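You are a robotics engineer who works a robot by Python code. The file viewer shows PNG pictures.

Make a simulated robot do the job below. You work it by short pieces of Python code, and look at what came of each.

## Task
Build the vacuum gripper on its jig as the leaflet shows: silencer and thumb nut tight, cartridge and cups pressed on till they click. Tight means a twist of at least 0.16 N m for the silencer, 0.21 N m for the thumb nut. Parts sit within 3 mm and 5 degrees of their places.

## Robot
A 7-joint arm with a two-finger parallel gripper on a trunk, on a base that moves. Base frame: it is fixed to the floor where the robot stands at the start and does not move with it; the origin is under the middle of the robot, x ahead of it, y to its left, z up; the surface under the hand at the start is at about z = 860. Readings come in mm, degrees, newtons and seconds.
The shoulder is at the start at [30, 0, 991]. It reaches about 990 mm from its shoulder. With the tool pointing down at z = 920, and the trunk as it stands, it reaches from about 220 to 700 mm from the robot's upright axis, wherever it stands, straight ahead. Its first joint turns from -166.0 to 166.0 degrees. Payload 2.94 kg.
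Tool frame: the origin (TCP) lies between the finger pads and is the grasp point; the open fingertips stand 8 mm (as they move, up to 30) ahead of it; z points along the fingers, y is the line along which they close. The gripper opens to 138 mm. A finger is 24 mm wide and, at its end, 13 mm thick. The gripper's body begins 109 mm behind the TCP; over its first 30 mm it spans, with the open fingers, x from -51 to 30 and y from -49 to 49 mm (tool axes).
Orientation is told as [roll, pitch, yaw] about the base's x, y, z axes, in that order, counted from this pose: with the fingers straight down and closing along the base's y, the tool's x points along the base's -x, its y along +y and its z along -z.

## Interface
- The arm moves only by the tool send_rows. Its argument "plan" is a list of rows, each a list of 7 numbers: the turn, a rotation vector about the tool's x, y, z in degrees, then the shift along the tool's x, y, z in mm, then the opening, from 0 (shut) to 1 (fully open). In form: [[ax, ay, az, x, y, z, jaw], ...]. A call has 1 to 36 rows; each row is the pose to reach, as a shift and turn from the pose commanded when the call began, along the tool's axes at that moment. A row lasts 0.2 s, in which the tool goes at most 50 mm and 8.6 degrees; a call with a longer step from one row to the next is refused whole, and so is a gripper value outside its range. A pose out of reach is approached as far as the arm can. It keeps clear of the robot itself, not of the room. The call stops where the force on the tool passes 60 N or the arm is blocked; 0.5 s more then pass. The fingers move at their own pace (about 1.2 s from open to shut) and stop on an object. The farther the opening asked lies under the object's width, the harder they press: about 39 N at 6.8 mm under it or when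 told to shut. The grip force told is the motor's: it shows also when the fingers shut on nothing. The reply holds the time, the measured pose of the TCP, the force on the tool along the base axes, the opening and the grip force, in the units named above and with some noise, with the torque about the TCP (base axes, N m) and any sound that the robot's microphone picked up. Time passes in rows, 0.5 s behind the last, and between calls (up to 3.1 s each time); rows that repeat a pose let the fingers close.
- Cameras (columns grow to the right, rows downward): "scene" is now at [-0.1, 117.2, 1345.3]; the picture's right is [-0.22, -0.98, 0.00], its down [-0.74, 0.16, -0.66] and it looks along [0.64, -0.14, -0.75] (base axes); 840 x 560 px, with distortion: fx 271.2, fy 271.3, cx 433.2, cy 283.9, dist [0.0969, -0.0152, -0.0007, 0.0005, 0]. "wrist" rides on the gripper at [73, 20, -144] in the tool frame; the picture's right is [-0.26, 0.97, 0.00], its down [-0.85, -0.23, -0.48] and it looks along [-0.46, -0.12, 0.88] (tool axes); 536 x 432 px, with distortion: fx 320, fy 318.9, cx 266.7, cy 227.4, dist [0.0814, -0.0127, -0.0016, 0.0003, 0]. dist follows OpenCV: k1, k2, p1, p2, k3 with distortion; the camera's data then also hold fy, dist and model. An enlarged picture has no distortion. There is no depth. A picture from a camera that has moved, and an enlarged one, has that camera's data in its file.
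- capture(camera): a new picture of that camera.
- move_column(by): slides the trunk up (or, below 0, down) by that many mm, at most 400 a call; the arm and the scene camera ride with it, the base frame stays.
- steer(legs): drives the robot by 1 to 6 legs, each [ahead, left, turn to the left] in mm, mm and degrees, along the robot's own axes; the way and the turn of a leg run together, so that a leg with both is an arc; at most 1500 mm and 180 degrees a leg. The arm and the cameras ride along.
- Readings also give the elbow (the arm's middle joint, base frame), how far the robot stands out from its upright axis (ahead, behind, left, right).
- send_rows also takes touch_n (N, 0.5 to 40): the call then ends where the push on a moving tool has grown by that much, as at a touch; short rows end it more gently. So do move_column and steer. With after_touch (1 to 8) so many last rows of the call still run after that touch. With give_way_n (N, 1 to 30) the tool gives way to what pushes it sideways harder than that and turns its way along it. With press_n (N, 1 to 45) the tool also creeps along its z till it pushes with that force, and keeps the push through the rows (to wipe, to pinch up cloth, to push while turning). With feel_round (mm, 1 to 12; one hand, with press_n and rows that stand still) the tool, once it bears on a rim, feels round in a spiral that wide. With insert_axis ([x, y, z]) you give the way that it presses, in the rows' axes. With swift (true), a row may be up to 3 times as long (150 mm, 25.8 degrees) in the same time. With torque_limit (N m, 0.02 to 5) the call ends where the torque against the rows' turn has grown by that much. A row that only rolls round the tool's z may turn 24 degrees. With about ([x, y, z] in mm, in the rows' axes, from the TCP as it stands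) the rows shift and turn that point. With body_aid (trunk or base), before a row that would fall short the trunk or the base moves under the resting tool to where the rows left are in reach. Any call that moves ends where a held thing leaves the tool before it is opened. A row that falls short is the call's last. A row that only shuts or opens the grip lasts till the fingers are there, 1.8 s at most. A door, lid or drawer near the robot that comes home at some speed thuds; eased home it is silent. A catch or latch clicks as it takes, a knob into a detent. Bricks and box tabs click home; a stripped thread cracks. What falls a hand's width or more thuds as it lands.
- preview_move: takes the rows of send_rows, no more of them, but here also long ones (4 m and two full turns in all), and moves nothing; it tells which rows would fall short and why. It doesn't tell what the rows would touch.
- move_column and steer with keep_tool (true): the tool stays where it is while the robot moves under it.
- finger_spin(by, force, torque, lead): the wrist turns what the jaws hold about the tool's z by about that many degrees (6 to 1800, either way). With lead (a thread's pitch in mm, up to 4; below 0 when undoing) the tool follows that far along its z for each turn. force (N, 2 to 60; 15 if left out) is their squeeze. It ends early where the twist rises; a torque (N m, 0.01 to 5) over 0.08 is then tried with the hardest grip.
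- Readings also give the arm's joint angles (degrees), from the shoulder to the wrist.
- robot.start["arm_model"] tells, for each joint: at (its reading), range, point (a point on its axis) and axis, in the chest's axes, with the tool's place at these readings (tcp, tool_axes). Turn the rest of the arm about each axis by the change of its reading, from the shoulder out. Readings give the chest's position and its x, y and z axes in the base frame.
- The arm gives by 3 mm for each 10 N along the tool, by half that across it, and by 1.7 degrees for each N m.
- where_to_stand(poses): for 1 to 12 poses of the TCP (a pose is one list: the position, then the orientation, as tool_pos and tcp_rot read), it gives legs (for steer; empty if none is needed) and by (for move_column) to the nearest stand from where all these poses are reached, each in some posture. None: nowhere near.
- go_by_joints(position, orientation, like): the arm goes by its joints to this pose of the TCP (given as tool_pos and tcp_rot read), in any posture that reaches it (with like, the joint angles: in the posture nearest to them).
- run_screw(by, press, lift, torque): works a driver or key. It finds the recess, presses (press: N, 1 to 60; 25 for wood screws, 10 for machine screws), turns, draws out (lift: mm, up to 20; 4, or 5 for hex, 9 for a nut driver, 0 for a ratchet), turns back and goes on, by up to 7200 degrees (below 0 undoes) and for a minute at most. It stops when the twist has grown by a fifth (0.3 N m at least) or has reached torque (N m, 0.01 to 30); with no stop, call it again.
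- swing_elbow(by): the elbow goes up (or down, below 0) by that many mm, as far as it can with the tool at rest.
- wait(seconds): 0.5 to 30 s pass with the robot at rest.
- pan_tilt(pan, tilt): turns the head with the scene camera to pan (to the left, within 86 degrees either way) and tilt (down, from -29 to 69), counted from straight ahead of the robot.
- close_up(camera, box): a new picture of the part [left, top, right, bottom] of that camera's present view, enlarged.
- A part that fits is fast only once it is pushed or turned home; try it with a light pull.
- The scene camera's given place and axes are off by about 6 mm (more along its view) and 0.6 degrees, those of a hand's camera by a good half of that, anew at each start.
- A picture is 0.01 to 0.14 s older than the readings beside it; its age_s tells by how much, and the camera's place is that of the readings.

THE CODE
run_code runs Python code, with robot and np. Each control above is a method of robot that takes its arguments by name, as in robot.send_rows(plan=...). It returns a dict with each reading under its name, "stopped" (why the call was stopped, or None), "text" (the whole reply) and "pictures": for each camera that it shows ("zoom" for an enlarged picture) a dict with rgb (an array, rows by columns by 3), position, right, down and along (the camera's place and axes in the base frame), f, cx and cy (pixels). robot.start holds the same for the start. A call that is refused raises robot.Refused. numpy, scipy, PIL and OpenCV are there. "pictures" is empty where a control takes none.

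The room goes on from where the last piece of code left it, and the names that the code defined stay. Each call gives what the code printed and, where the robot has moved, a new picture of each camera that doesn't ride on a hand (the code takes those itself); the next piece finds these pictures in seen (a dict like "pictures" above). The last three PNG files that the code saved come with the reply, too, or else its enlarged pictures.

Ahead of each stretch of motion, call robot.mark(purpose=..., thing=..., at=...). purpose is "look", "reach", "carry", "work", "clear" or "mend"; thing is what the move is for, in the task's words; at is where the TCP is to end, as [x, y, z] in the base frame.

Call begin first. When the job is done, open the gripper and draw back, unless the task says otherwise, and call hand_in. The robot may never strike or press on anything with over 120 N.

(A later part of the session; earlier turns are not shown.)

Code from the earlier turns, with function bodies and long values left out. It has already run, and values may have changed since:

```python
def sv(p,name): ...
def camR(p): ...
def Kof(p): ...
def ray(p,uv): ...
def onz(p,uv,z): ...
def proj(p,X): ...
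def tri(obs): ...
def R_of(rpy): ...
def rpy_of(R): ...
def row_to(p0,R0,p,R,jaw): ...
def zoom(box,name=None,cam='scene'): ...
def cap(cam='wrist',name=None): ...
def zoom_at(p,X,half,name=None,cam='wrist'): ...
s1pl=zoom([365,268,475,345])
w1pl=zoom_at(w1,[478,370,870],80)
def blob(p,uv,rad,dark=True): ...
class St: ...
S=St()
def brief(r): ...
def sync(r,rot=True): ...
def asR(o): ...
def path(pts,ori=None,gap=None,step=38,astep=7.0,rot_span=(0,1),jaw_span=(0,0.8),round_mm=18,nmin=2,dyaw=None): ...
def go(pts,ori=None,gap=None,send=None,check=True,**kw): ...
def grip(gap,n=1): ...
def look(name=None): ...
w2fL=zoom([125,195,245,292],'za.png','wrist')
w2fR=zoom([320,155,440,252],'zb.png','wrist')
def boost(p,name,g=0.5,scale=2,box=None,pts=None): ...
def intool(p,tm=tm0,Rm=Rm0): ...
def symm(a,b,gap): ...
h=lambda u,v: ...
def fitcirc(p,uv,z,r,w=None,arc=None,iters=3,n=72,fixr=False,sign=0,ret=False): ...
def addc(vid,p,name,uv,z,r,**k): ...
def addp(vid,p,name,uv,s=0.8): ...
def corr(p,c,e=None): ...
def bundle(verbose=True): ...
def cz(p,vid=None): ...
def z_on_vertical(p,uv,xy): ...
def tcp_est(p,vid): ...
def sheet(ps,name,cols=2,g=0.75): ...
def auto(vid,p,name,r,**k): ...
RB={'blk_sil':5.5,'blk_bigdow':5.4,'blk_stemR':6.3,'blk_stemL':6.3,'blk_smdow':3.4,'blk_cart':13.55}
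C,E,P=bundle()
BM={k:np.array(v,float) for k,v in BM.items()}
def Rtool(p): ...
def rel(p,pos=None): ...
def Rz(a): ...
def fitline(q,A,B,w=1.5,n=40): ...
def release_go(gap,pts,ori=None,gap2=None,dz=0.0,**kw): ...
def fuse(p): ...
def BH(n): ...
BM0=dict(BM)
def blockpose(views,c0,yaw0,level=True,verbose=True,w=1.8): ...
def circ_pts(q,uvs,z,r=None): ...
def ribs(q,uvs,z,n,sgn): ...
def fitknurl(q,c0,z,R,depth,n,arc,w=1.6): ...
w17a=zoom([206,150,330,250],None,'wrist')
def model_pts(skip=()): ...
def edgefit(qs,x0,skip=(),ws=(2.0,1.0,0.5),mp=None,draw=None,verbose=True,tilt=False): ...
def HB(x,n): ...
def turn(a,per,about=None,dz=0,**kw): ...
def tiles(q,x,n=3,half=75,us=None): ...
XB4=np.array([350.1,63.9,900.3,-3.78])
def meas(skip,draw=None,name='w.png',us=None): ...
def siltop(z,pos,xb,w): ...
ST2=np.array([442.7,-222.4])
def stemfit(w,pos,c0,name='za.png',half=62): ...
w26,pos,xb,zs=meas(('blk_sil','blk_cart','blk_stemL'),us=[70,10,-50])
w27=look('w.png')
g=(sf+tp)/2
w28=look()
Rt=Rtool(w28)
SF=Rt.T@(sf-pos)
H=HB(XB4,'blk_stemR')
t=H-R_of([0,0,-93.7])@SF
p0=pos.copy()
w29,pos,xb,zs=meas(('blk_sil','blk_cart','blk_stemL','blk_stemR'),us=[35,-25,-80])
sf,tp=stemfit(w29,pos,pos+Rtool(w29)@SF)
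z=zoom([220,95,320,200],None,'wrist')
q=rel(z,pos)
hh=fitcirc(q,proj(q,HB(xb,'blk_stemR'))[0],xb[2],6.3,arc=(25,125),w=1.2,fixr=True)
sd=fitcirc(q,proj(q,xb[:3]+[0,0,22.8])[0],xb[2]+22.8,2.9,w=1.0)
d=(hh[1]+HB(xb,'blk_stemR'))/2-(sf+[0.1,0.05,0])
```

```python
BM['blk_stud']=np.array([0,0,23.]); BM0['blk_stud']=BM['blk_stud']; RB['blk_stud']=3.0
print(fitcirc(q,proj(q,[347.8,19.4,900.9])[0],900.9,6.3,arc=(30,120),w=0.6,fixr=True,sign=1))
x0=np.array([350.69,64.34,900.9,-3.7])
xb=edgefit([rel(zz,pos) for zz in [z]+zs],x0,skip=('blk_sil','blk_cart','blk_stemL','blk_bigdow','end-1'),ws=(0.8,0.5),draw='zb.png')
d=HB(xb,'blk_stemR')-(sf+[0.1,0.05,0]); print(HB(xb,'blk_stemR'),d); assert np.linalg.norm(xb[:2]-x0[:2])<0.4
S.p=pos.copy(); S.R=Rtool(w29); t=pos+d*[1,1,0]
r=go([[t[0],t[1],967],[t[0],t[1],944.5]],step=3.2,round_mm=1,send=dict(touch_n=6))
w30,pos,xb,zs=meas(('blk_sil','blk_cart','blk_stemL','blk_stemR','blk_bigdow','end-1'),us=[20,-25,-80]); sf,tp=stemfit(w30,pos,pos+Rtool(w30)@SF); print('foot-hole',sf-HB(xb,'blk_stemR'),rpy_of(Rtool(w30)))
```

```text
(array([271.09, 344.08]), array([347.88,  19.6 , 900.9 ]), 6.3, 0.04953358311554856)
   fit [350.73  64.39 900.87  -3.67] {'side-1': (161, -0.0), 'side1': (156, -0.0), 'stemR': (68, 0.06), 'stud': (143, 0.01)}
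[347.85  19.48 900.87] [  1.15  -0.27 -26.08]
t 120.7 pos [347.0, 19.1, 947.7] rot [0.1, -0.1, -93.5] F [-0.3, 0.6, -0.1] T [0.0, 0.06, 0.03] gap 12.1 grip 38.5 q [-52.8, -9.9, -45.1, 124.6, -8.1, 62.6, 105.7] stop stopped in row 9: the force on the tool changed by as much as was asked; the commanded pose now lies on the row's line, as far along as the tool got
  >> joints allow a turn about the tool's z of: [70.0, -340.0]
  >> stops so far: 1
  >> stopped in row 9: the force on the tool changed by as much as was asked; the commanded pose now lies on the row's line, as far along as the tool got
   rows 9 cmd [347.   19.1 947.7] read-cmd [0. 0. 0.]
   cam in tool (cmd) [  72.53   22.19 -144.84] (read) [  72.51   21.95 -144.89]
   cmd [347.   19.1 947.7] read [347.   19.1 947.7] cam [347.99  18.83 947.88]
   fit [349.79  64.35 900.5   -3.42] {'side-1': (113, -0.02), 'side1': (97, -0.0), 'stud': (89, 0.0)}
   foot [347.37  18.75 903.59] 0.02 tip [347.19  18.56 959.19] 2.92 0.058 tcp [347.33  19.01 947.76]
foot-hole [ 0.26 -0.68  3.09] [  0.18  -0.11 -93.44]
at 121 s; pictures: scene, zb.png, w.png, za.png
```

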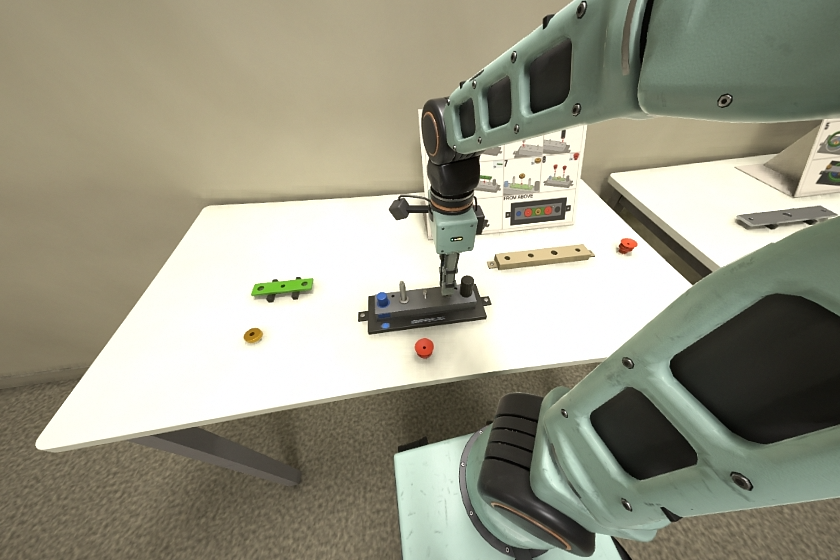

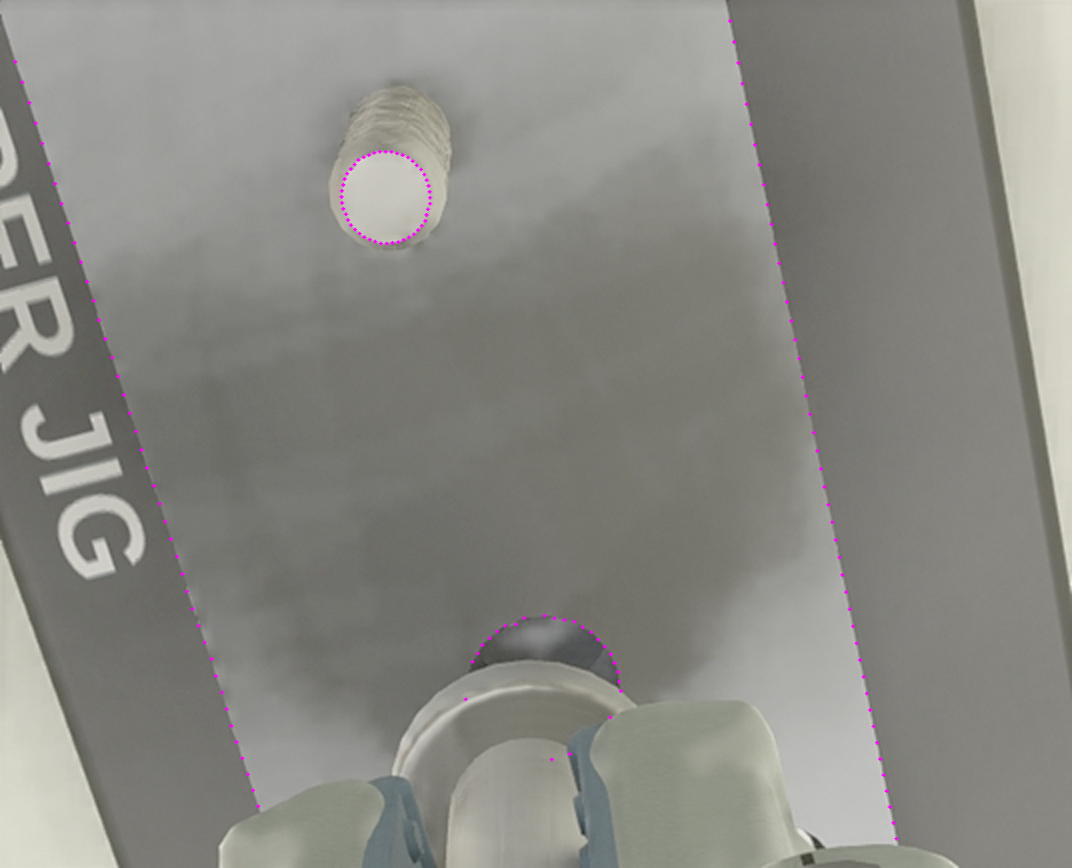

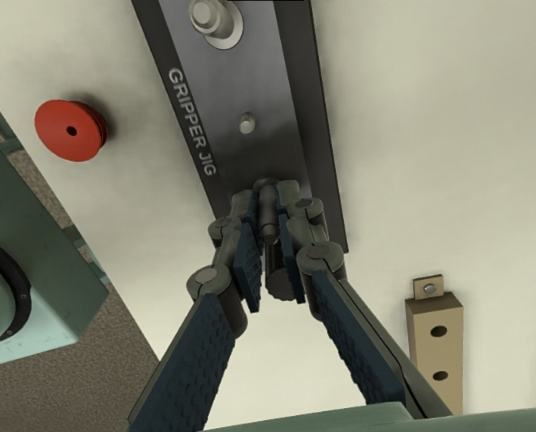

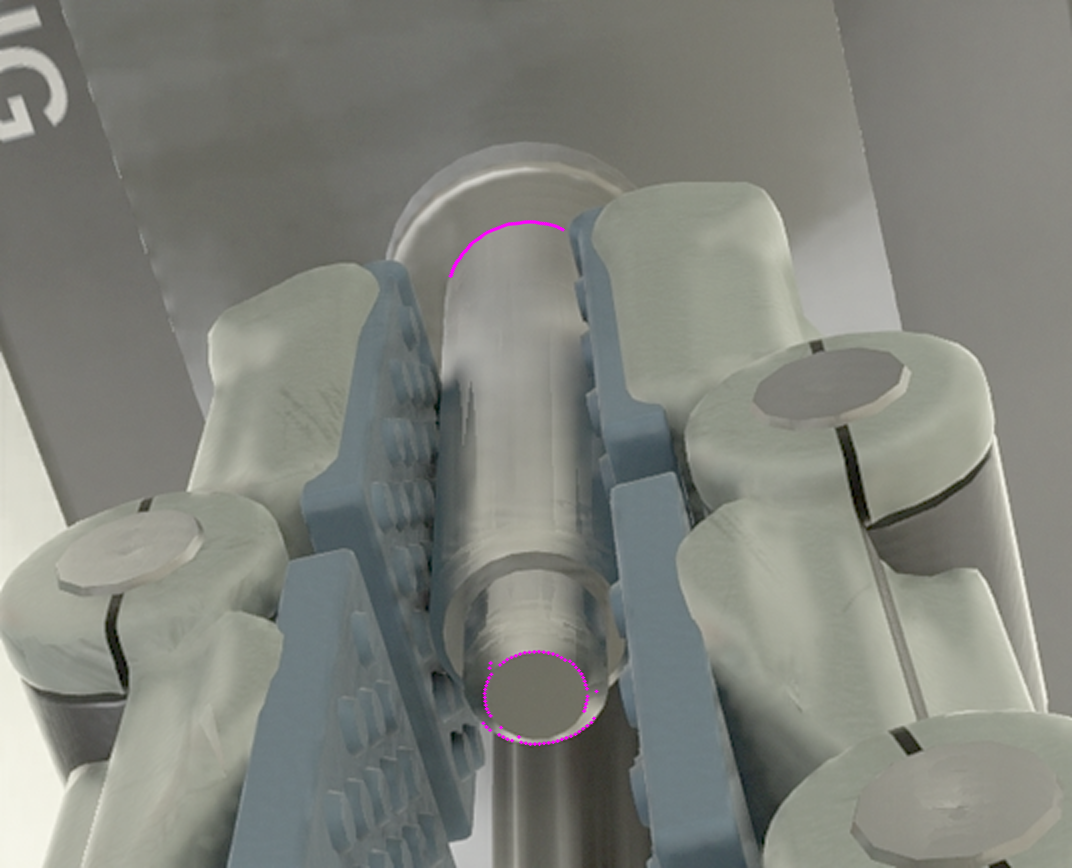

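```python
q=cz(w1pl,'w1'); pc=P['pl_M']; Rp=Rz(-3.44)
for nm,uv,zz in [('c',(83,198),878.4),('c',(396,137),878.4),('c',(412,219),878.4),('c',(113,276),878.4),('bar',(153,143),872.4),('bar',(177,138),872.4),('bar',(280,118),872.4),('bar',(305,113),872.4),('bar',(206,289),872.4),('bar',(228,285),872.4),('bar',(325,266),872.4),('bar',(348,262),872.4)]:
    print(nm,Rp.T@(onz(q,uv,zz)-pc))
q=cz(s1pl,'s1'); a=onz(q,(208,184),878.4); print(z_on_vertical(q,(211,195),a)); a=onz(q,(599,136),878.4); print(z_on_vertical(q,(598,147),a))
S.p=pos.copy(); S.R=Rtool(w30); p0=pos.copy()
robot.mark(purpose='clear',thing='stem',at=[p0[0],p0[1],1002])
r=grip(28)
robot.mark(purpose='reach',thing='green plate',at=[pc[0],pc[1],900])
r=go([[p0[0],p0[1],1010],[400,150,1005],[pc[0],pc[1],965],[pc[0],pc[1],916]],-93.45,50,round_mm=10,step=34,jaw_span=(0.2,0.8))
w31=look('w.png'); pos=fuse(w31)
s16=zoom([350,255,500,355],'zb.png')
```

```text
c [-16.06 -60.17   0.04]
c [-15.51  62.08   0.04]
c [15.89 60.33  0.04]
c [ 15.71 -60.61   0.04]
bar [-29.62 -29.05  -5.96]
bar [-29.66 -19.56  -5.96]
bar [-29.32  20.54  -5.96]
bar [-29.29  30.19  -5.96]
bar [ 29.83 -28.83  -5.96]
bar [ 29.9  -19.61  -5.96]
bar [29.65 20.77 -5.96]
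bar [29.79 30.18 -5.96]
[456.52 428.28 872.95]
[449.26 307.25 873.07]
t 121.5 pos [347.0, 19.2, 947.8] rot [0.1, -0.1, -93.5] F [0.0, -0.2, 0.6] T [0.02, 0.01, 0.0] gap 27.5 grip 0.0 q [-52.8, -9.9, -45.1, 124.6, -8.1, 62.6, 105.7] stop None
  >> mean force: [-0.12, -0.37, 0.04]
  >> joints allow a turn about the tool's z of: [70.0, -340.0]
  >> stops so far: 1
t 124.8 pos [469.7, 365.6, 914.0] rot [-0.1, -0.1, -93.6] F [-0.3, -0.4, 0.2] T [0.0, 0.0, 0.03] gap 48.0 grip 0.0 q [-57.4, 37.0, -29.2, 75.1, 17.9, 72.5, 121.8] stop None
  >> joints allow a turn about the tool's z of: [70.0, -330.0]
  >> stops so far: 1
   rows 14 cmd [469.12 366.88 916.  ] read-cmd [ 0.58 -1.28 -2.  ]
   cam in tool (cmd) [  71.85   23.3  -143.2 ] (read) [  72.9    22.2  -145.37]
   cmd [469.12 366.88 916.  ] read [469.7 365.6 914. ] cam [470.85 365.48 914.78]
at 125 s; pictures: scene, w.png, zb.png
```

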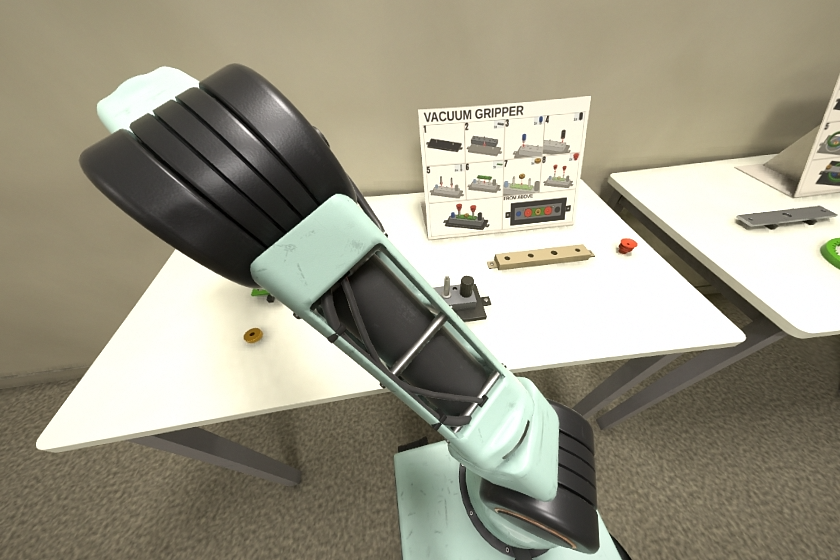

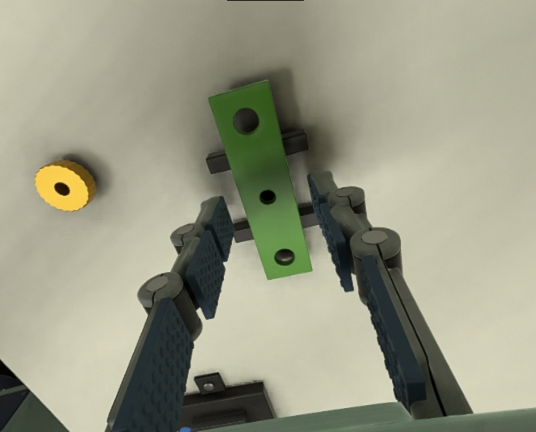

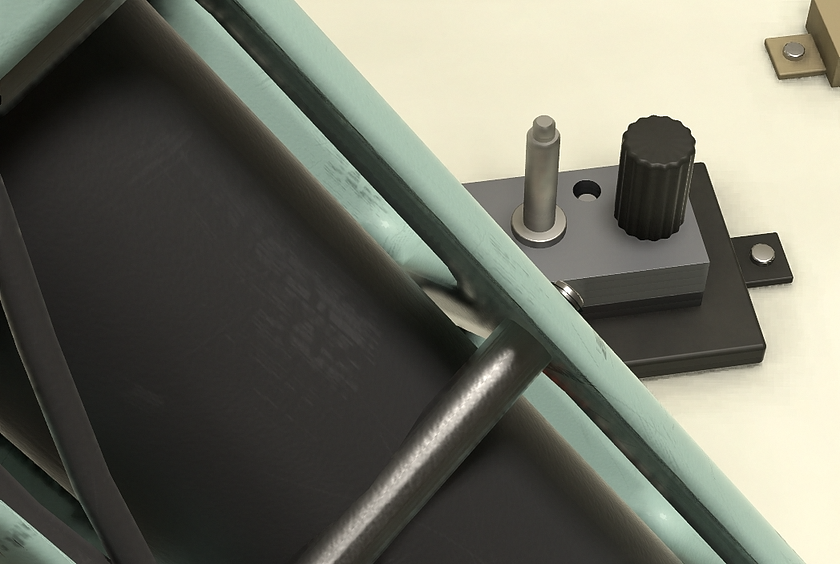

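```python
def plate_model():
    pts=[];nrm=[];tag=[]; th=np.linspace(0,2*np.pi,48,endpoint=False); d=np.c_[np.cos(th),np.sin(th),0*th]
    for n,u,r_ in (('L',45,6.9),('M',0,4.85),('R',-45,6.9)): pts+=list(np.array([0,u,0])+r_*d);nrm+=list(d);tag+=[n]*48
    return np.array(pts),np.array(nrm),np.array(tag)
PM=plate_model()
zp=[zoom([195,70,335,183],None,'wrist'),zoom([215,175,355,288],None,'wrist')]
xp=edgefit([rel(z,pos) for z in zp],np.r_[pc,-3.44],mp=PM,ws=(2.5,1.5,0.8,0.4),draw='za.png')
w31n=zoom([20,150,110,223],'zb.png','wrist'); w31pos=pos.copy()
assert np.linalg.norm(xp[:3]-pc)<3
S.p=pos.copy(); S.R=Rtool(w31)
r=go([[xp[0],xp[1],xp[2]+21.6]],-90+xp[3],42,step=10)
r=grip(20)
w32=look('w.png'); pos=fuse(w32); zp=[zoom([195,75,335,188],None,'wrist'),zoom([215,185,355,298],None,'wrist')]
xp=edgefit([rel(z,pos) for z in zp],xp,mp=PM,ws=(2.5,1.5,0.8,0.4),tilt=True); print(xp[:3]-pos,rpy_of(Rtool(w32)))
```

```text
fit [469.06 367.09 879.18  -3.53] {'L': (30, 0.03), 'M': (37, 0.11), 'R': (45, 0.04)}
t 125.7 pos [468.5, 365.9, 900.3] rot [-0.1, -0.1, -93.6] F [0.4, 0.3, 0.5] T [-0.01, 0.01, -0.01] gap 41.9 grip 0.0 q [-57.5, 37.6, -29.0, 76.6, 18.2, 70.6, 121.6] stop None
  >> joints allow a turn about the tool's z of: [70.0, -330.0]
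  >> stops so far: 1
   rows 2 cmd [469.06 367.09 900.78] read-cmd [-0.56 -1.19 -0.48]
t 126.4 pos [468.5, 365.9, 899.9] rot [-0.1, -0.1, -93.6] F [-0.1, -0.1, 0.9] T [0.02, 0.01, 0.0] gap 32.0 grip 38.8 q [-57.5, 37.5, -29.0, 76.6, 18.2, 70.5, 121.5] stop None
  >> mean force: [-0.09, -0.11, -0.16]
  >> joints allow a turn about the tool's z of: [70.0, -330.0]
  >> stops so far: 1
   cam in tool (cmd) [  70.81   20.62 -144.22] (read) [  71.81   20.76 -145.26]
   cmd [469.06 367.09 900.78] read [468.5 365.9 899.9] cam [467.95 364.99 900.5 ]
   fit [468.41 366.89 878.89  -3.63   0.4    0.98] {'L': (36, 0.04), 'M': (41, 0.11), 'R': (44, 0.05)}
[ -0.09   0.9  -21.5 ] [ -0.09  -0.14 -93.65]
at 126 s; pictures: scene, za.png, zb.png, w.png
```

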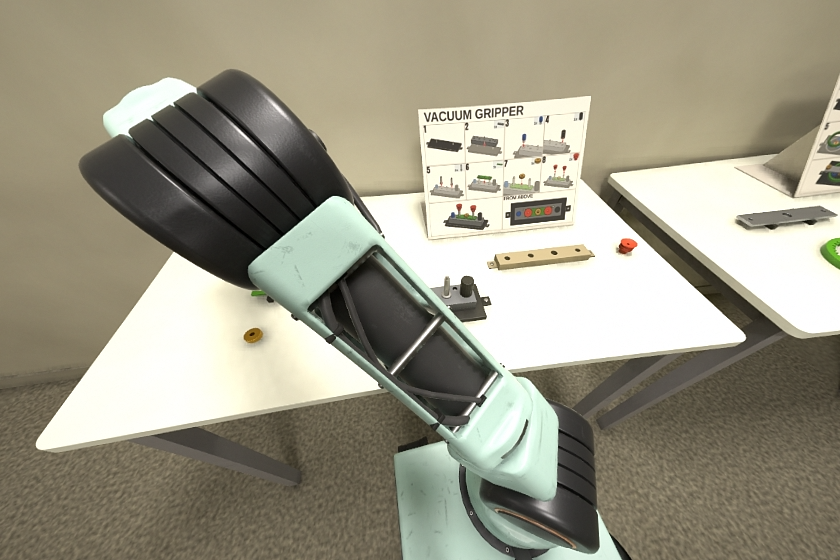

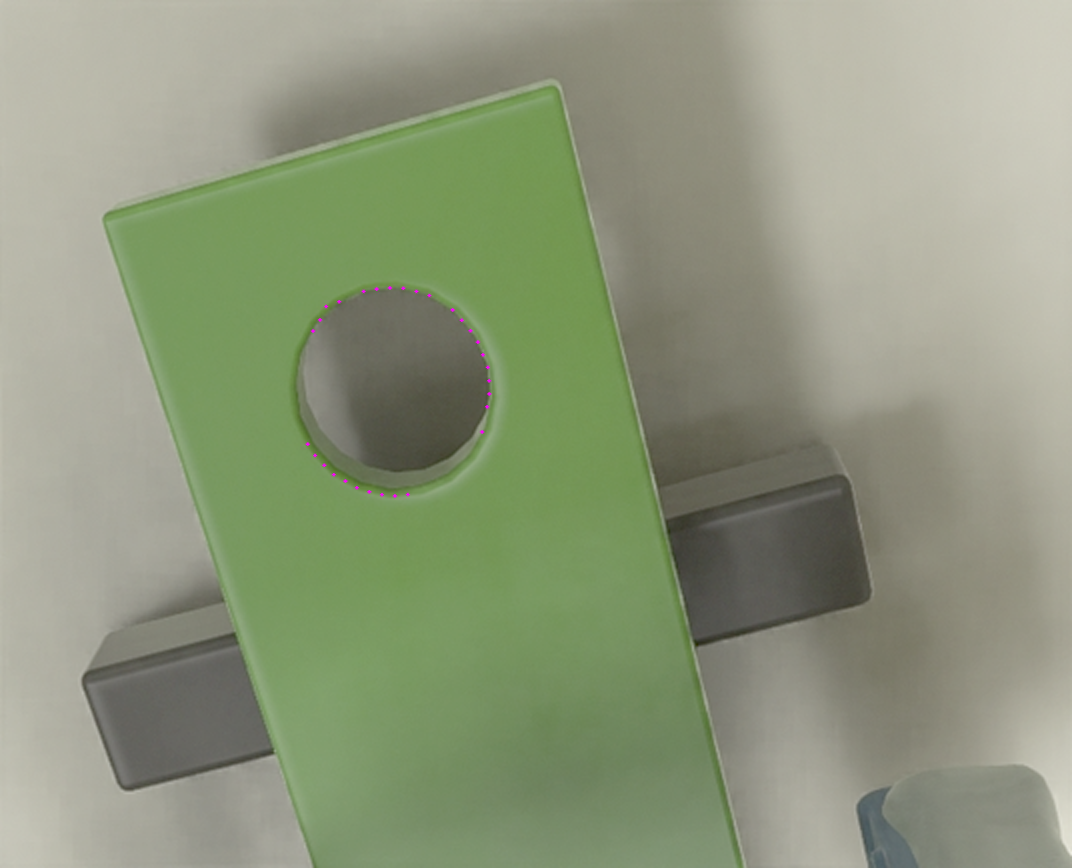

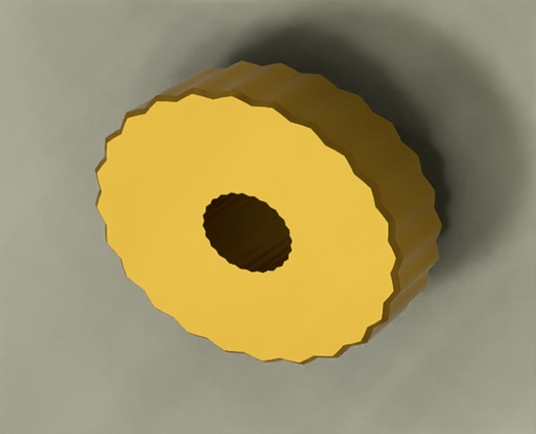

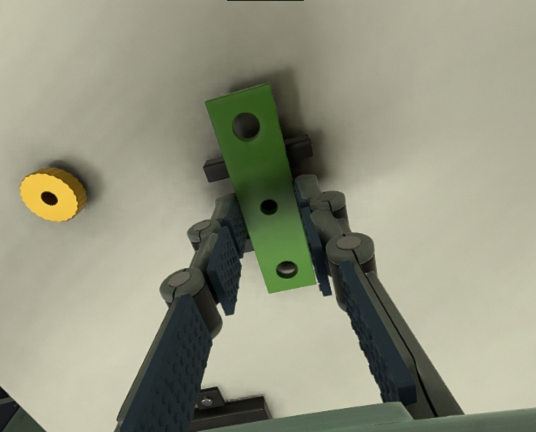

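```python
w32n=zoom([5,155,100,232],None,'wrist'); w32pos=pos.copy()
Rt=Rtool(w32); PO=Rt.T@(xp[:3]-pos); t=XB4[:3]-R_of([0,0,-93.7])@PO+[0,0.3,0]; S.p=pos.copy(); S.R=Rt; p0=pos.copy()
robot.mark(purpose='carry',thing='green plate',at=[t[0],t[1],932])
r=go([[p0[0],p0[1],945],[385,160,1005],[t[0],t[1],1005],[t[0],t[1],994]],-93.7,round_mm=8,step=32)
w33=look('w.png'); pos=fuse(w33); zp=[zoom([195,75,335,188],None,'wrist'),zoom([215,185,355,298],None,'wrist')]
xp=edgefit([rel(z,pos) for z in zp],np.r_[pos+Rtool(w33)@PO,-3.7],mp=PM,ws=(2.5,1.5,0.8,0.4),tilt=True); print(xp[:3]-pos,rpy_of(Rtool(w33)))
sheet(zp,'za.png'); s17=zoom([365,245,495,335],'zb.png')
```

```text
t 129.3 pos [349.9, 63.2, 993.0] rot [0.1, 0.2, -93.7] F [0.0, 0.2, -0.7] T [0.01, -0.03, -0.02] gap 32.0 grip 38.8 q [-57.1, -10.7, -41.0, 118.0, -7.4, 70.1, 113.1] stop None
  >> joints allow a turn about the tool's z of: [60.0, -340.0]
  >> stops so far: 1
   rows 12 cmd [350.16  63.26 994.  ] read-cmd [-0.26 -0.06 -1.  ]
   cam in tool (cmd) [  73.34   20.75 -143.7 ] (read) [  73.91   21.26 -144.41]
   cmd [350.16  63.26 994.  ] read [349.9  63.2 993. ] cam [350.14  64.01 992.9 ]
   fit [350.01  64.06 970.19  -3.68  -0.78  -0.02] {'L': (37, -0.02), 'M': (40, -0.03), 'R': (46, -0.0)}
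[ -0.05   0.57 -23.11] [  0.12   0.05 -93.62]
at 129 s; pictures: scene, w.png, za.png, zb.png
```

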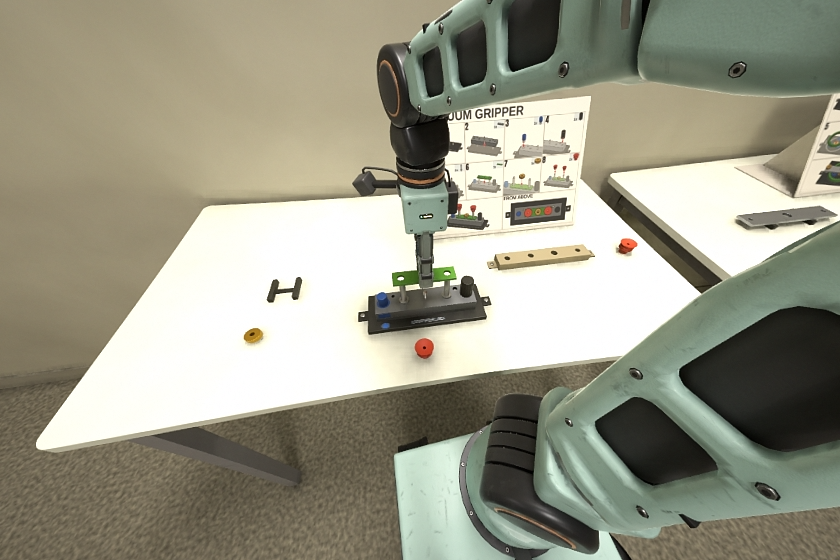

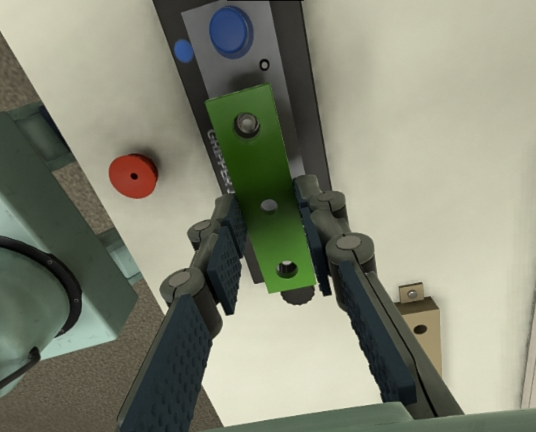

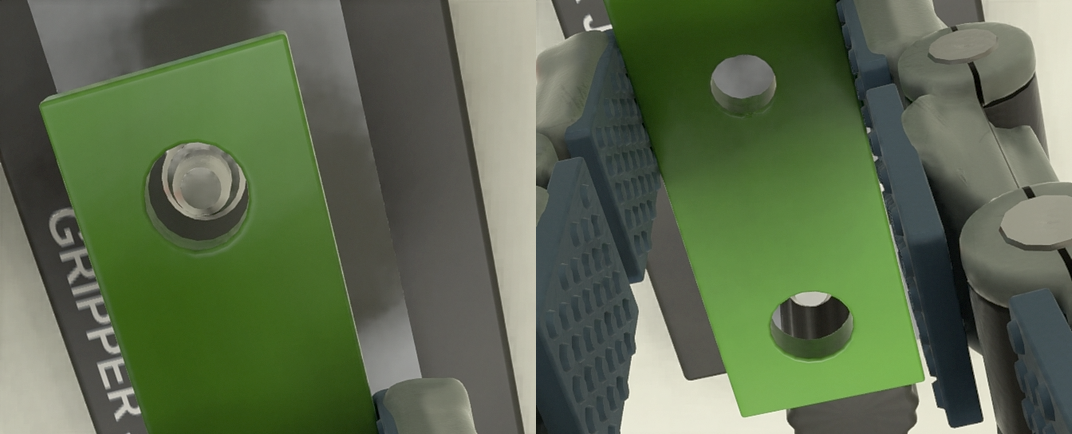

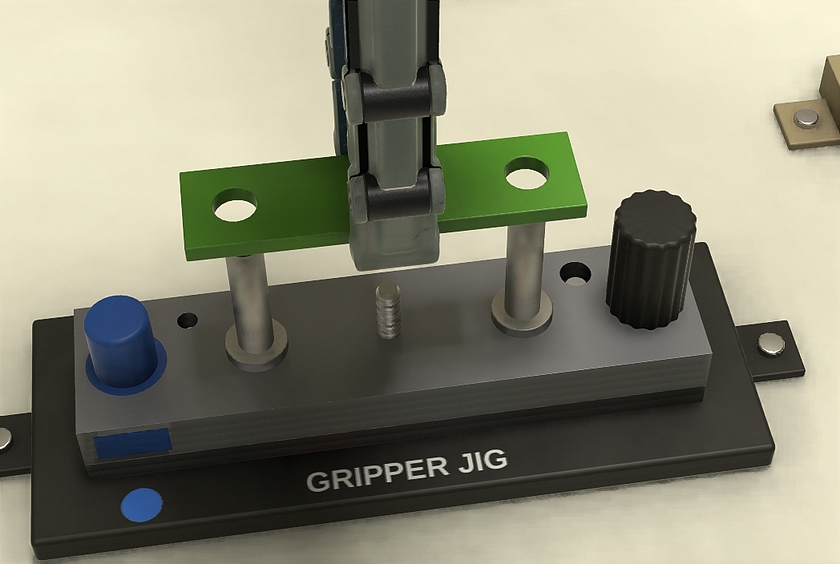

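```python
xp=edgefit([rel(z,pos) for z in zp],np.r_[pos+Rtool(w33)@PO,-3.7],mp=PM,ws=(1.5,0.8,0.4))
zb_=zoom([170,0,310,113],None,'wrist')
xb=edgefit([rel(z,pos) for z in [zb_]+zp],XB4,skip=('blk_sil','blk_stemL','blk_stemR','blk_bigdow','end-1','blk_stud'),ws=(2,1,0.5))
tpL=onz(rel(zp[0],pos),(200.5,188),960); hl=xp[:3]+Rz(xp[3])@[0,45,0]; print('tip',tpL,'plate hole',hl,'block hole',HB(xb,'blk_stemL'))
xps=edgefit([cz(s17,'s4')],xp+[-0.7,0,1,0],mp=PM,ws=(2,1,0.5)); xbs=edgefit([cz(s17,'s4')],XB4+[-0.7,0,1,0],skip=('blk_sil','blk_stemL','blk_stemR'),ws=(2,1,0.5))
d=((xb-xp)*2+(xbs-xps))/3; print(xb-xp,xbs-xps); assert np.linalg.norm(d[:2])<1.5 and abs(d[3])<0.6
S.p=pos.copy(); S.R=Rtool(w33); t=pos+[d[0],d[1],0]
r=go([[t[0],t[1],988],[t[0],t[1],928.5]],Rz(d[3])@S.R,step=4.3,round_mm=1,rot_span=(0,0.1),send=dict(touch_n=6))
w34=look('w.png'); pos=fuse(w34); s18=zoom([365,255,495,345],'zb.png')
xps=edgefit([cz(s18,'s4')],np.r_[pos+Rtool(w34)@PO+[-0.7,0,1],-3.7],mp=PM,ws=(2,1,0.5))
```

```text
fit [350.15  64.34 971.19  -3.81] {'L': (34, -0.05), 'M': (44, 0.0), 'R': (46, 0.03)}
   fit [349.82  63.73 901.08  -3.4 ] {'cart': (42, -0.02), 'end1': (25, -0.01), 'side-1': (45, 0.0), 'side1': (103, 0.01), 'smdow': (35, -0.03)}
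tip [352.61 108.4  960.  ] plate hole [353.14 109.24 971.19] block hole [352.49 108.65 901.08]
   fit [349.77  64.32 971.89  -3.76] {'L': (46, -0.01), 'M': (8, -0.04), 'R': (43, 0.02)}
   fit [349.53  63.67 901.71  -3.34] {'bigdow': (47, -0.0), 'cart': (32, -0.09), 'end-1': (44, 0.0), 'end1': (62, 0.0), 'side-1': (118, 0.05), 'side1': (105, 0.02), 'smdow': (44, -0.05), 'stud': (35, -0.03)}
[ -0.33  -0.6  -70.1    0.41] [ -0.24  -0.65 -70.18   0.42]
t 133.0 pos [350.8, 62.2, 933.6] rot [0.0, 0.2, -93.2] F [-0.1, 0.6, 0.4] T [-0.01, 0.0, 0.0] gap 32.0 grip 39.2 q [-55.5, -6.0, -42.6, 125.0, -4.6, 59.3, 109.0] stop stopped in row 16: the force on the tool changed by as much as was asked; the commanded pose now lies on the row's line, as far along as the tool got
  >> joints allow a turn about the tool's z of: [60.0, -350.0]
  >> stops so far: 1
  >> stopped in row 16: the force on the tool changed by as much as was asked; the commanded pose now lies on the row's line, as far along as the tool got
   rows 16 cmd [350.8  62.2 933.6] read-cmd [0. 0. 0.]
   cam in tool (cmd) [  72.63   21.67 -143.79] (read) [  73.01   21.39 -143.65]
   cmd [350.8  62.2 933.6] read [350.8  62.2 933.6] cam [351.33  62.56 932.48]
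   fit [350.42  63.21 910.97  -3.25] {'L': (26, 0.04), 'M': (14, -0.07), 'R': (24, 0.02)}
at 133 s; pictures: scene, w.png, zb.png
```

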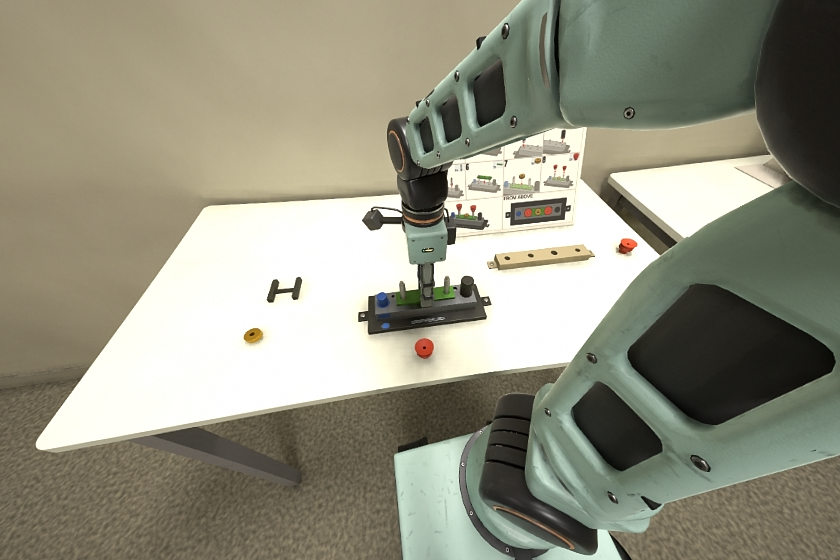

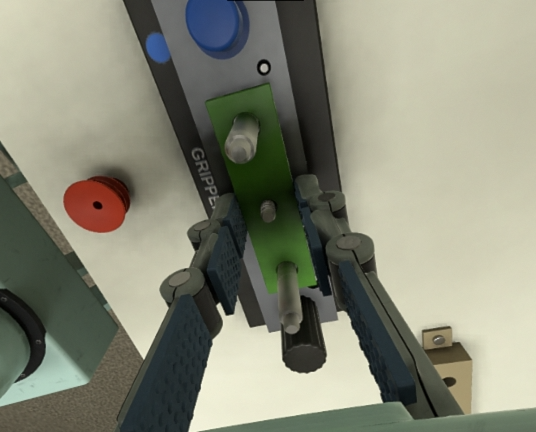

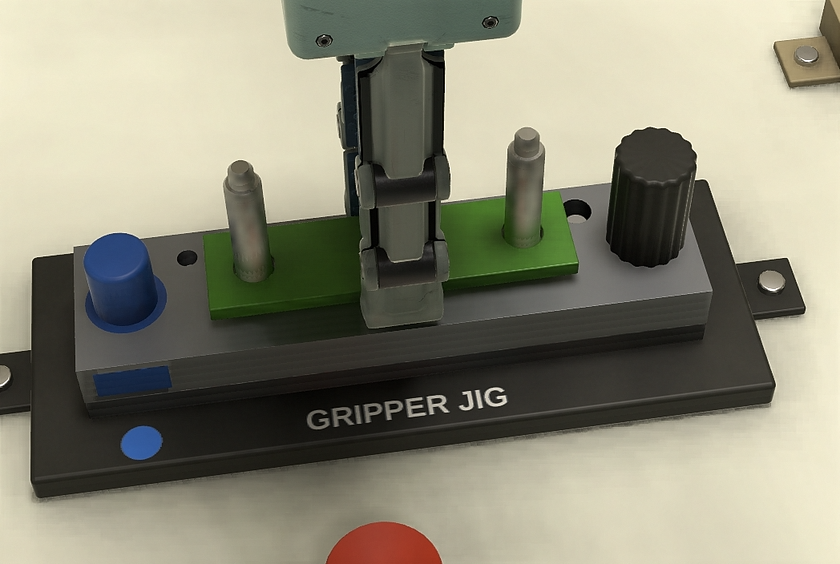

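```python
def tl(p): return corr(intool(p),C['w'])
def mirror_tri(pL,uvL,pR,uvR):
    o,v=ray(tl(pL),uvL); o2,v2=ray(tl(pR),uvR); m=np.array([1,-1,1]); o=o*m; v=v*m
    t=np.linalg.lstsq(np.c_[v,-v2],o2-o,rcond=None)[0]; return (o+t[0]*v+o2+t[1]*v2)/2,np.linalg.norm(o+t[0]*v-o2-t[1]*v2)
k1=mirror_tri(w2fL,h(197,419),w2fR,h(636,270)); print('knuckle cap',k1,'pad at 42.4')
def onx(p,uv,x):
    o,v=ray(tl(p),uv); return o+v*(x-o[0])/v[0]
for uv in [(465,335),(820,310),(670,220),(636,270)]: print(onx(w2fR,h(*uv),k1[0][0]-3))
print('gap27 cap',onx(w17a,h(985,415),k1[0][0]),' gap12 cap',onx(zs[0],(0,0),15)*0)
for z_,pp in ((w31n,w31pos),(w32n,w32pos)):
    q=rel(z_,pp)
    for zz in (872,874.5):
        u=proj(q,[354.5,407.5,zz])[0]; print(zz,fitcirc(q,proj(q,[354.5,407.5,874.5])[0],zz,4.2,w=1.6)[1:],fitcirc(q,proj(q,[354.5,407.5,874.5])[0],zz,14.6,w=1.6)[1:])
q=rel(w31n,w31pos); a=onz(q,(192,93),874.7); print(a,z_on_vertical(q,(244,61),a)); a=onz(q,(388,222),874.7); print(a,z_on_vertical(q,(435,190),a))
```

```text
knuckle cap (array([ 12.85,  56.61, -11.24]), np.float64(0.025354442697107866)) pad at 42.4
[ 9.85 49.06 -7.8 ]
[  9.85  64.14 -13.93]
[ 9.85 61.82 -0.03]
[ 9.85 58.45 -4.97]
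gap27 cap [12.85 26.75 -7.48]  gap12 cap [ 0.  0. -0.]
872 (array([352.5 , 407.25, 872.  ]), np.float64(4.3229428109011225), 0.04671539474201669) (array([352.52, 407.25, 872.  ]), np.float64(14.402749508718658), 0.11668422183644633)
874.5 (array([354.41, 407.7 , 874.5 ]), np.float64(4.264402495683192), 0.0460873122845622) (array([354.43, 407.7 , 874.5 ]), np.float64(14.2075488079286), 0.1151383651788338)
872 (array([352.16, 407.23, 872.  ]), np.float64(4.315334042501323), 0.044280132327818134) (array([352.16, 407.22, 872.  ]), np.float64(14.394381210815265), 0.11220100538179434)
874.5 (array([354.21, 407.71, 874.5 ]), np.float64(4.2519391677939495), 0.04376325106024215) (array([354.22, 407.71, 874.5 ]), np.float64(14.182700948896976), 0.11084085502439489)
[358.17 421.87 874.7 ] [358.14 422.11 865.12]
[368.71 404.27 874.7 ] [368.81 403.93 865.01]
at 133 s; pictures: none, as the robot has not moved
```

```python
S.p=pos.copy(); S.R=Rtool(w34); p0=pos.copy(); NUT=np.array([354.5,407.6,874.7])
robot.mark(purpose='clear',thing='green plate',at=[p0[0],p0[1],1005])
r=grip(46)
robot.mark(purpose='reach',thing='thumb nut',at=[NUT[0],NUT[1],895])
r=go([[p0[0],p0[1],1012],[352,170,1008],[NUT[0],NUT[1],965],[NUT[0],NUT[1],908]],-93.5,46,round_mm=8,step=34)
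def nutfit(w,pos,c0,name='za.png'):
    c0=np.array(c0,float); z=zoom_at(rel(w,pos),c0,52); q=rel(z,pos)
    a=fitcirc(q,proj(q,c0)[0],c0[2],4.25,w=1.8,ret=True,iters=4); boost(z,name,pts=a[4]); print('   nut hole',a[1],round(a[2],3),round(a[3],3),'tcp',pos); return a[1],z
w35=look('w.png'); pos=fuse(w35); nc,z=nutfit(w35,pos,NUT); print(rpy_of(Rtool(w35)))
s19=zoom([365,255,495,345],'zb.png')
```

```text
t 133.6 pos [350.7, 62.1, 933.5] rot [0.0, 0.2, -93.2] F [-0.9, -0.4, 0.6] T [0.01, 0.03, 0.02] gap 46.0 grip 0.1 q [-55.5, -6.0, -42.6, 125.0, -4.6, 59.3, 109.0] stop None
  >> mean force: [-0.15, -0.03, -0.2]
  >> joints allow a turn about the tool's z of: [60.0, -350.0]
  >> stops so far: 1
t 136.7 pos [354.8, 410.9, 907.0] rot [-0.1, -0.4, -93.6] F [0.4, -0.7, 0.2] T [-0.02, -0.01, 0.02] gap 46.0 grip 0.1 q [-67.9, 28.5, -23.1, 88.3, 11.7, 65.8, 136.5] stop None
  >> joints allow a turn about the tool's z of: [70.0, -360.0]
  >> stops so far: 1
   rows 14 cmd [354.5 407.6 908. ] read-cmd [ 0.3  3.3 -1. ]
   cam in tool (cmd) [  74.82   22.57 -143.1 ] (read) [  70.54   22.1  -144.63]
   cmd [354.5 407.6 908. ] read [354.8 410.9 907. ] cam [355.54 408.98 906.81]
   nut hole [353.8  406.34 874.7 ] 4.244 0.044 tcp [354.95 409.16 907.27]
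[ -0.1   -0.3  -93.62]
at 137 s; pictures: scene, w.png, za.png, zb.png
```

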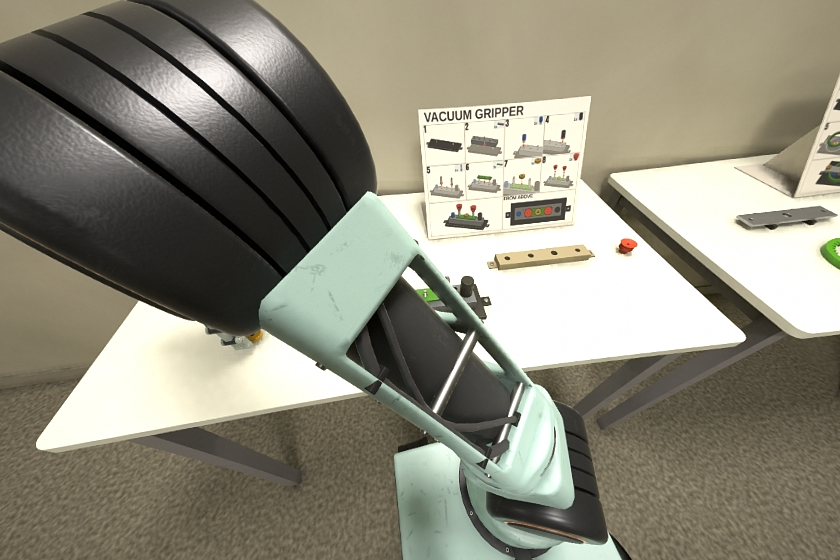

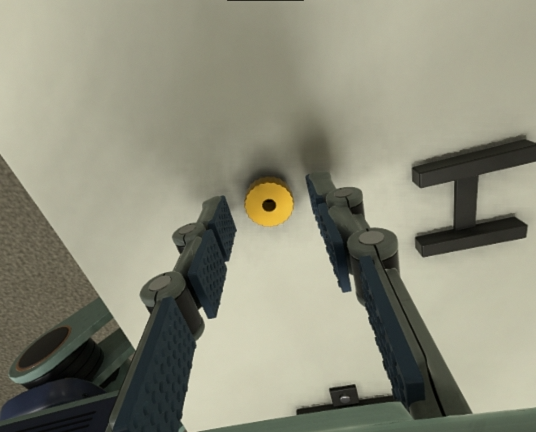

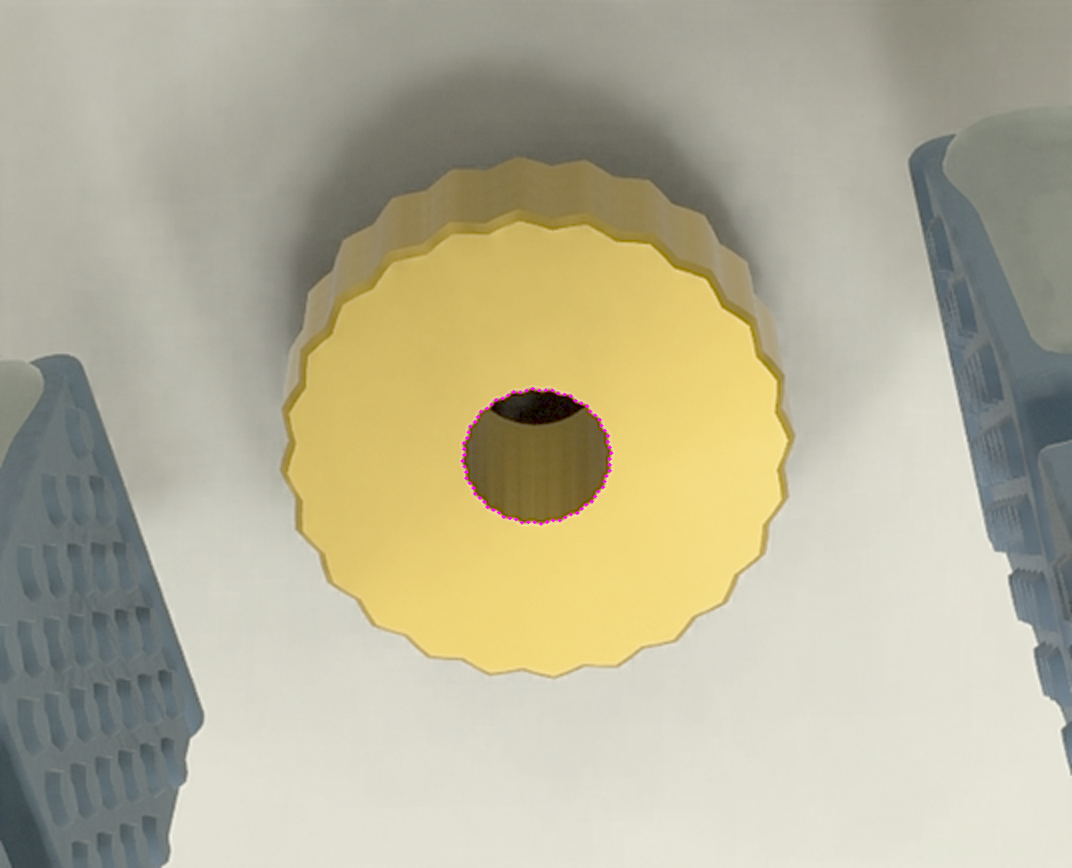

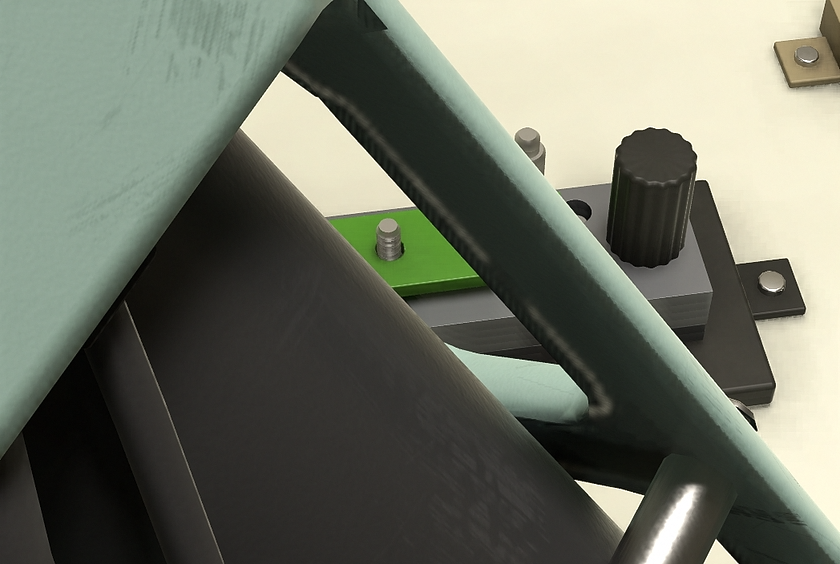

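```python
S.p=pos.copy(); S.R=Rtool(w35)
r=go([[nc[0],nc[1],894.8]],-93.6,39,step=10)
r=grip(18)
w36=look(); pos=fuse(w36); nc,z=nutfit(w36,pos,np.r_[pos[:2],874.7]); print(rpy_of(Rtool(w36)))
```

```text
t 137.3 pos [354.9, 404.8, 894.2] rot [0.0, 0.3, -93.6] F [0.0, 0.4, 0.5] T [-0.03, 0.04, 0.01] gap 39.1 grip 0.0 q [-67.7, 28.2, -23.0, 91.1, 12.1, 63.0, 135.8] stop None
  >> joints allow a turn about the tool's z of: [70.0, -360.0]
  >> stops so far: 1
   rows 2 cmd [353.8  406.34 894.8 ] read-cmd [ 1.1  -1.54 -0.6 ]
t 138.1 pos [354.8, 404.8, 894.3] rot [0.0, 0.3, -93.6] F [0.1, 0.2, -0.3] T [-0.01, 0.0, 0.02] gap 29.2 grip 38.2 q [-67.7, 28.2, -22.9, 91.0, 12.1, 63.0, 135.8] stop None
  >> mean force: [0.03, 0.15, 0.17]
  >> joints allow a turn about the tool's z of: [70.0, -360.0]
  >> stops so far: 1
   cam in tool (cmd) [  71.94   21.32 -144.  ] (read) [  74.17   20.23 -144.11]
   cmd [353.8  406.34 894.8 ] read [354.8 404.8 894.3] cam [353.85 406.38 893.71]
   nut hole [354.32 408.29 874.7 ] 4.239 0.044 tcp [354.15 405.84 894.27]
[ -0.02   0.31 -93.6 ]
at 138 s; pictures: scene, za.png
```

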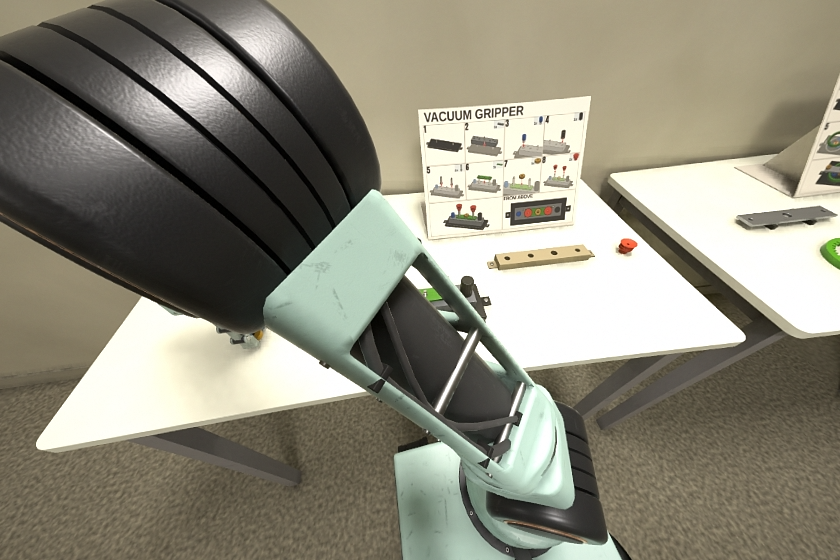

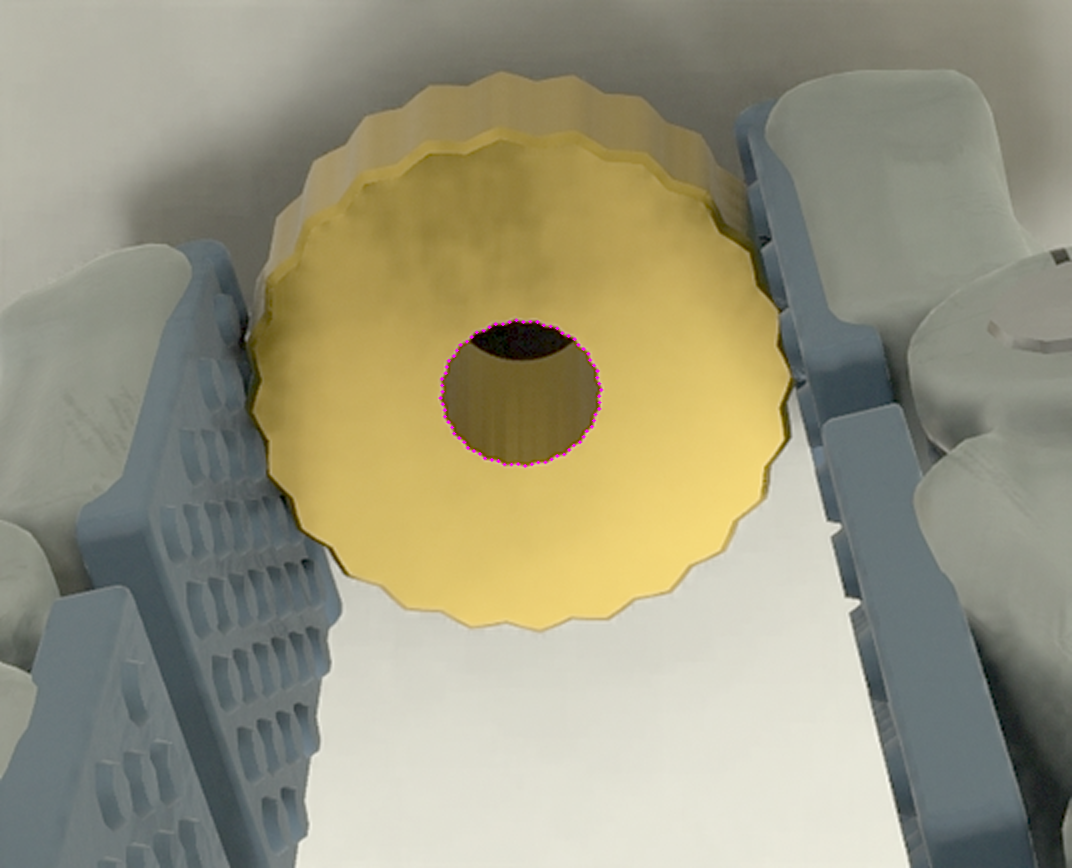

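```python
Rt=Rtool(w36); NO=Rt.T@(nc-pos); print(NO); XB4=np.array([350.1,63.9,900.5,-3.45])
t=XB4[:3]-R_of([0,0,-42])@NO; S.p=pos.copy(); p0=pos.copy()
robot.mark(purpose='carry',thing='thumb nut',at=[t[0],t[1],950])
r=go([[p0[0],p0[1],940],[352,165,1008],[t[0],t[1],1008],[t[0],t[1],964]],-42,round_mm=7,step=32,rot_span=(0.1,0.8))
SK=('blk_sil','blk_stemL','blk_stemR','blk_stud')
w37,pos,xb,zs=meas(SK,us=[75,15,-40,-85],draw='zc.png'); nc,z=nutfit(w37,pos,pos+Rtool(w37)@NO); print('nut-stud',nc-xb[:3],rpy_of(Rtool(w37)))
s20=zoom([365,250,495,340],'zb.png')
xbs=edgefit([cz(s20,'s4')],XB4+[-0.7,0,1,0],skip=SK,ws=(2,1,0.5))
```

```text
[ 2.35  0.02 19.58]
t 141.6 pos [353.2, 60.3, 960.9] rot [0.2, 0.1, -41.9] F [-0.6, -0.6, -1.0] T [0.01, 0.02, -0.02] gap 29.2 grip 38.3 q [-50.8, -7.5, -37.6, 121.4, -4.9, 64.6, 57.9] stop None
  >> joints allow a turn about the tool's z of: [110.0, -290.0]
  >> stops so far: 1
   rows 14 cmd [351.83  62.31 964.  ] read-cmd [ 1.37 -2.01 -3.1 ]
   cam in tool (cmd) [  69.86   21.05 -142.5 ] (read) [  72.44   22.26 -145.4 ]
   cmd [351.83  62.31 964.  ] read [353.2  60.3 960.9] cam [353.88  61.82 961.67]
   fit [350.31  64.49 900.98  -3.41] {'bigdow': (27, 0.05), 'cart': (32, -0.03), 'end-1': (41, -0.01), 'end1': (39, -0.02), 'side-1': (187, 0.02), 'side1': (120, 0.02), 'smdow': (64, -0.02)}
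   nut hole [351.27  63.1  942.61] 4.257 0.031 tcp [352.97  61.48 962.19]
nut-stud [ 0.96 -1.39 41.62] [  0.14   0.07 -41.9 ]
   fit [349.62  63.68 901.63  -3.34] {'bigdow': (34, 0.0), 'cart': (29, -0.1), 'end-1': (46, -0.0), 'end1': (62, -0.0), 'side-1': (118, 0.05), 'side1': (74, 0.01), 'smdow': (44, -0.04)}
at 142 s; pictures: scene, zc.png, za.png, zb.png
```

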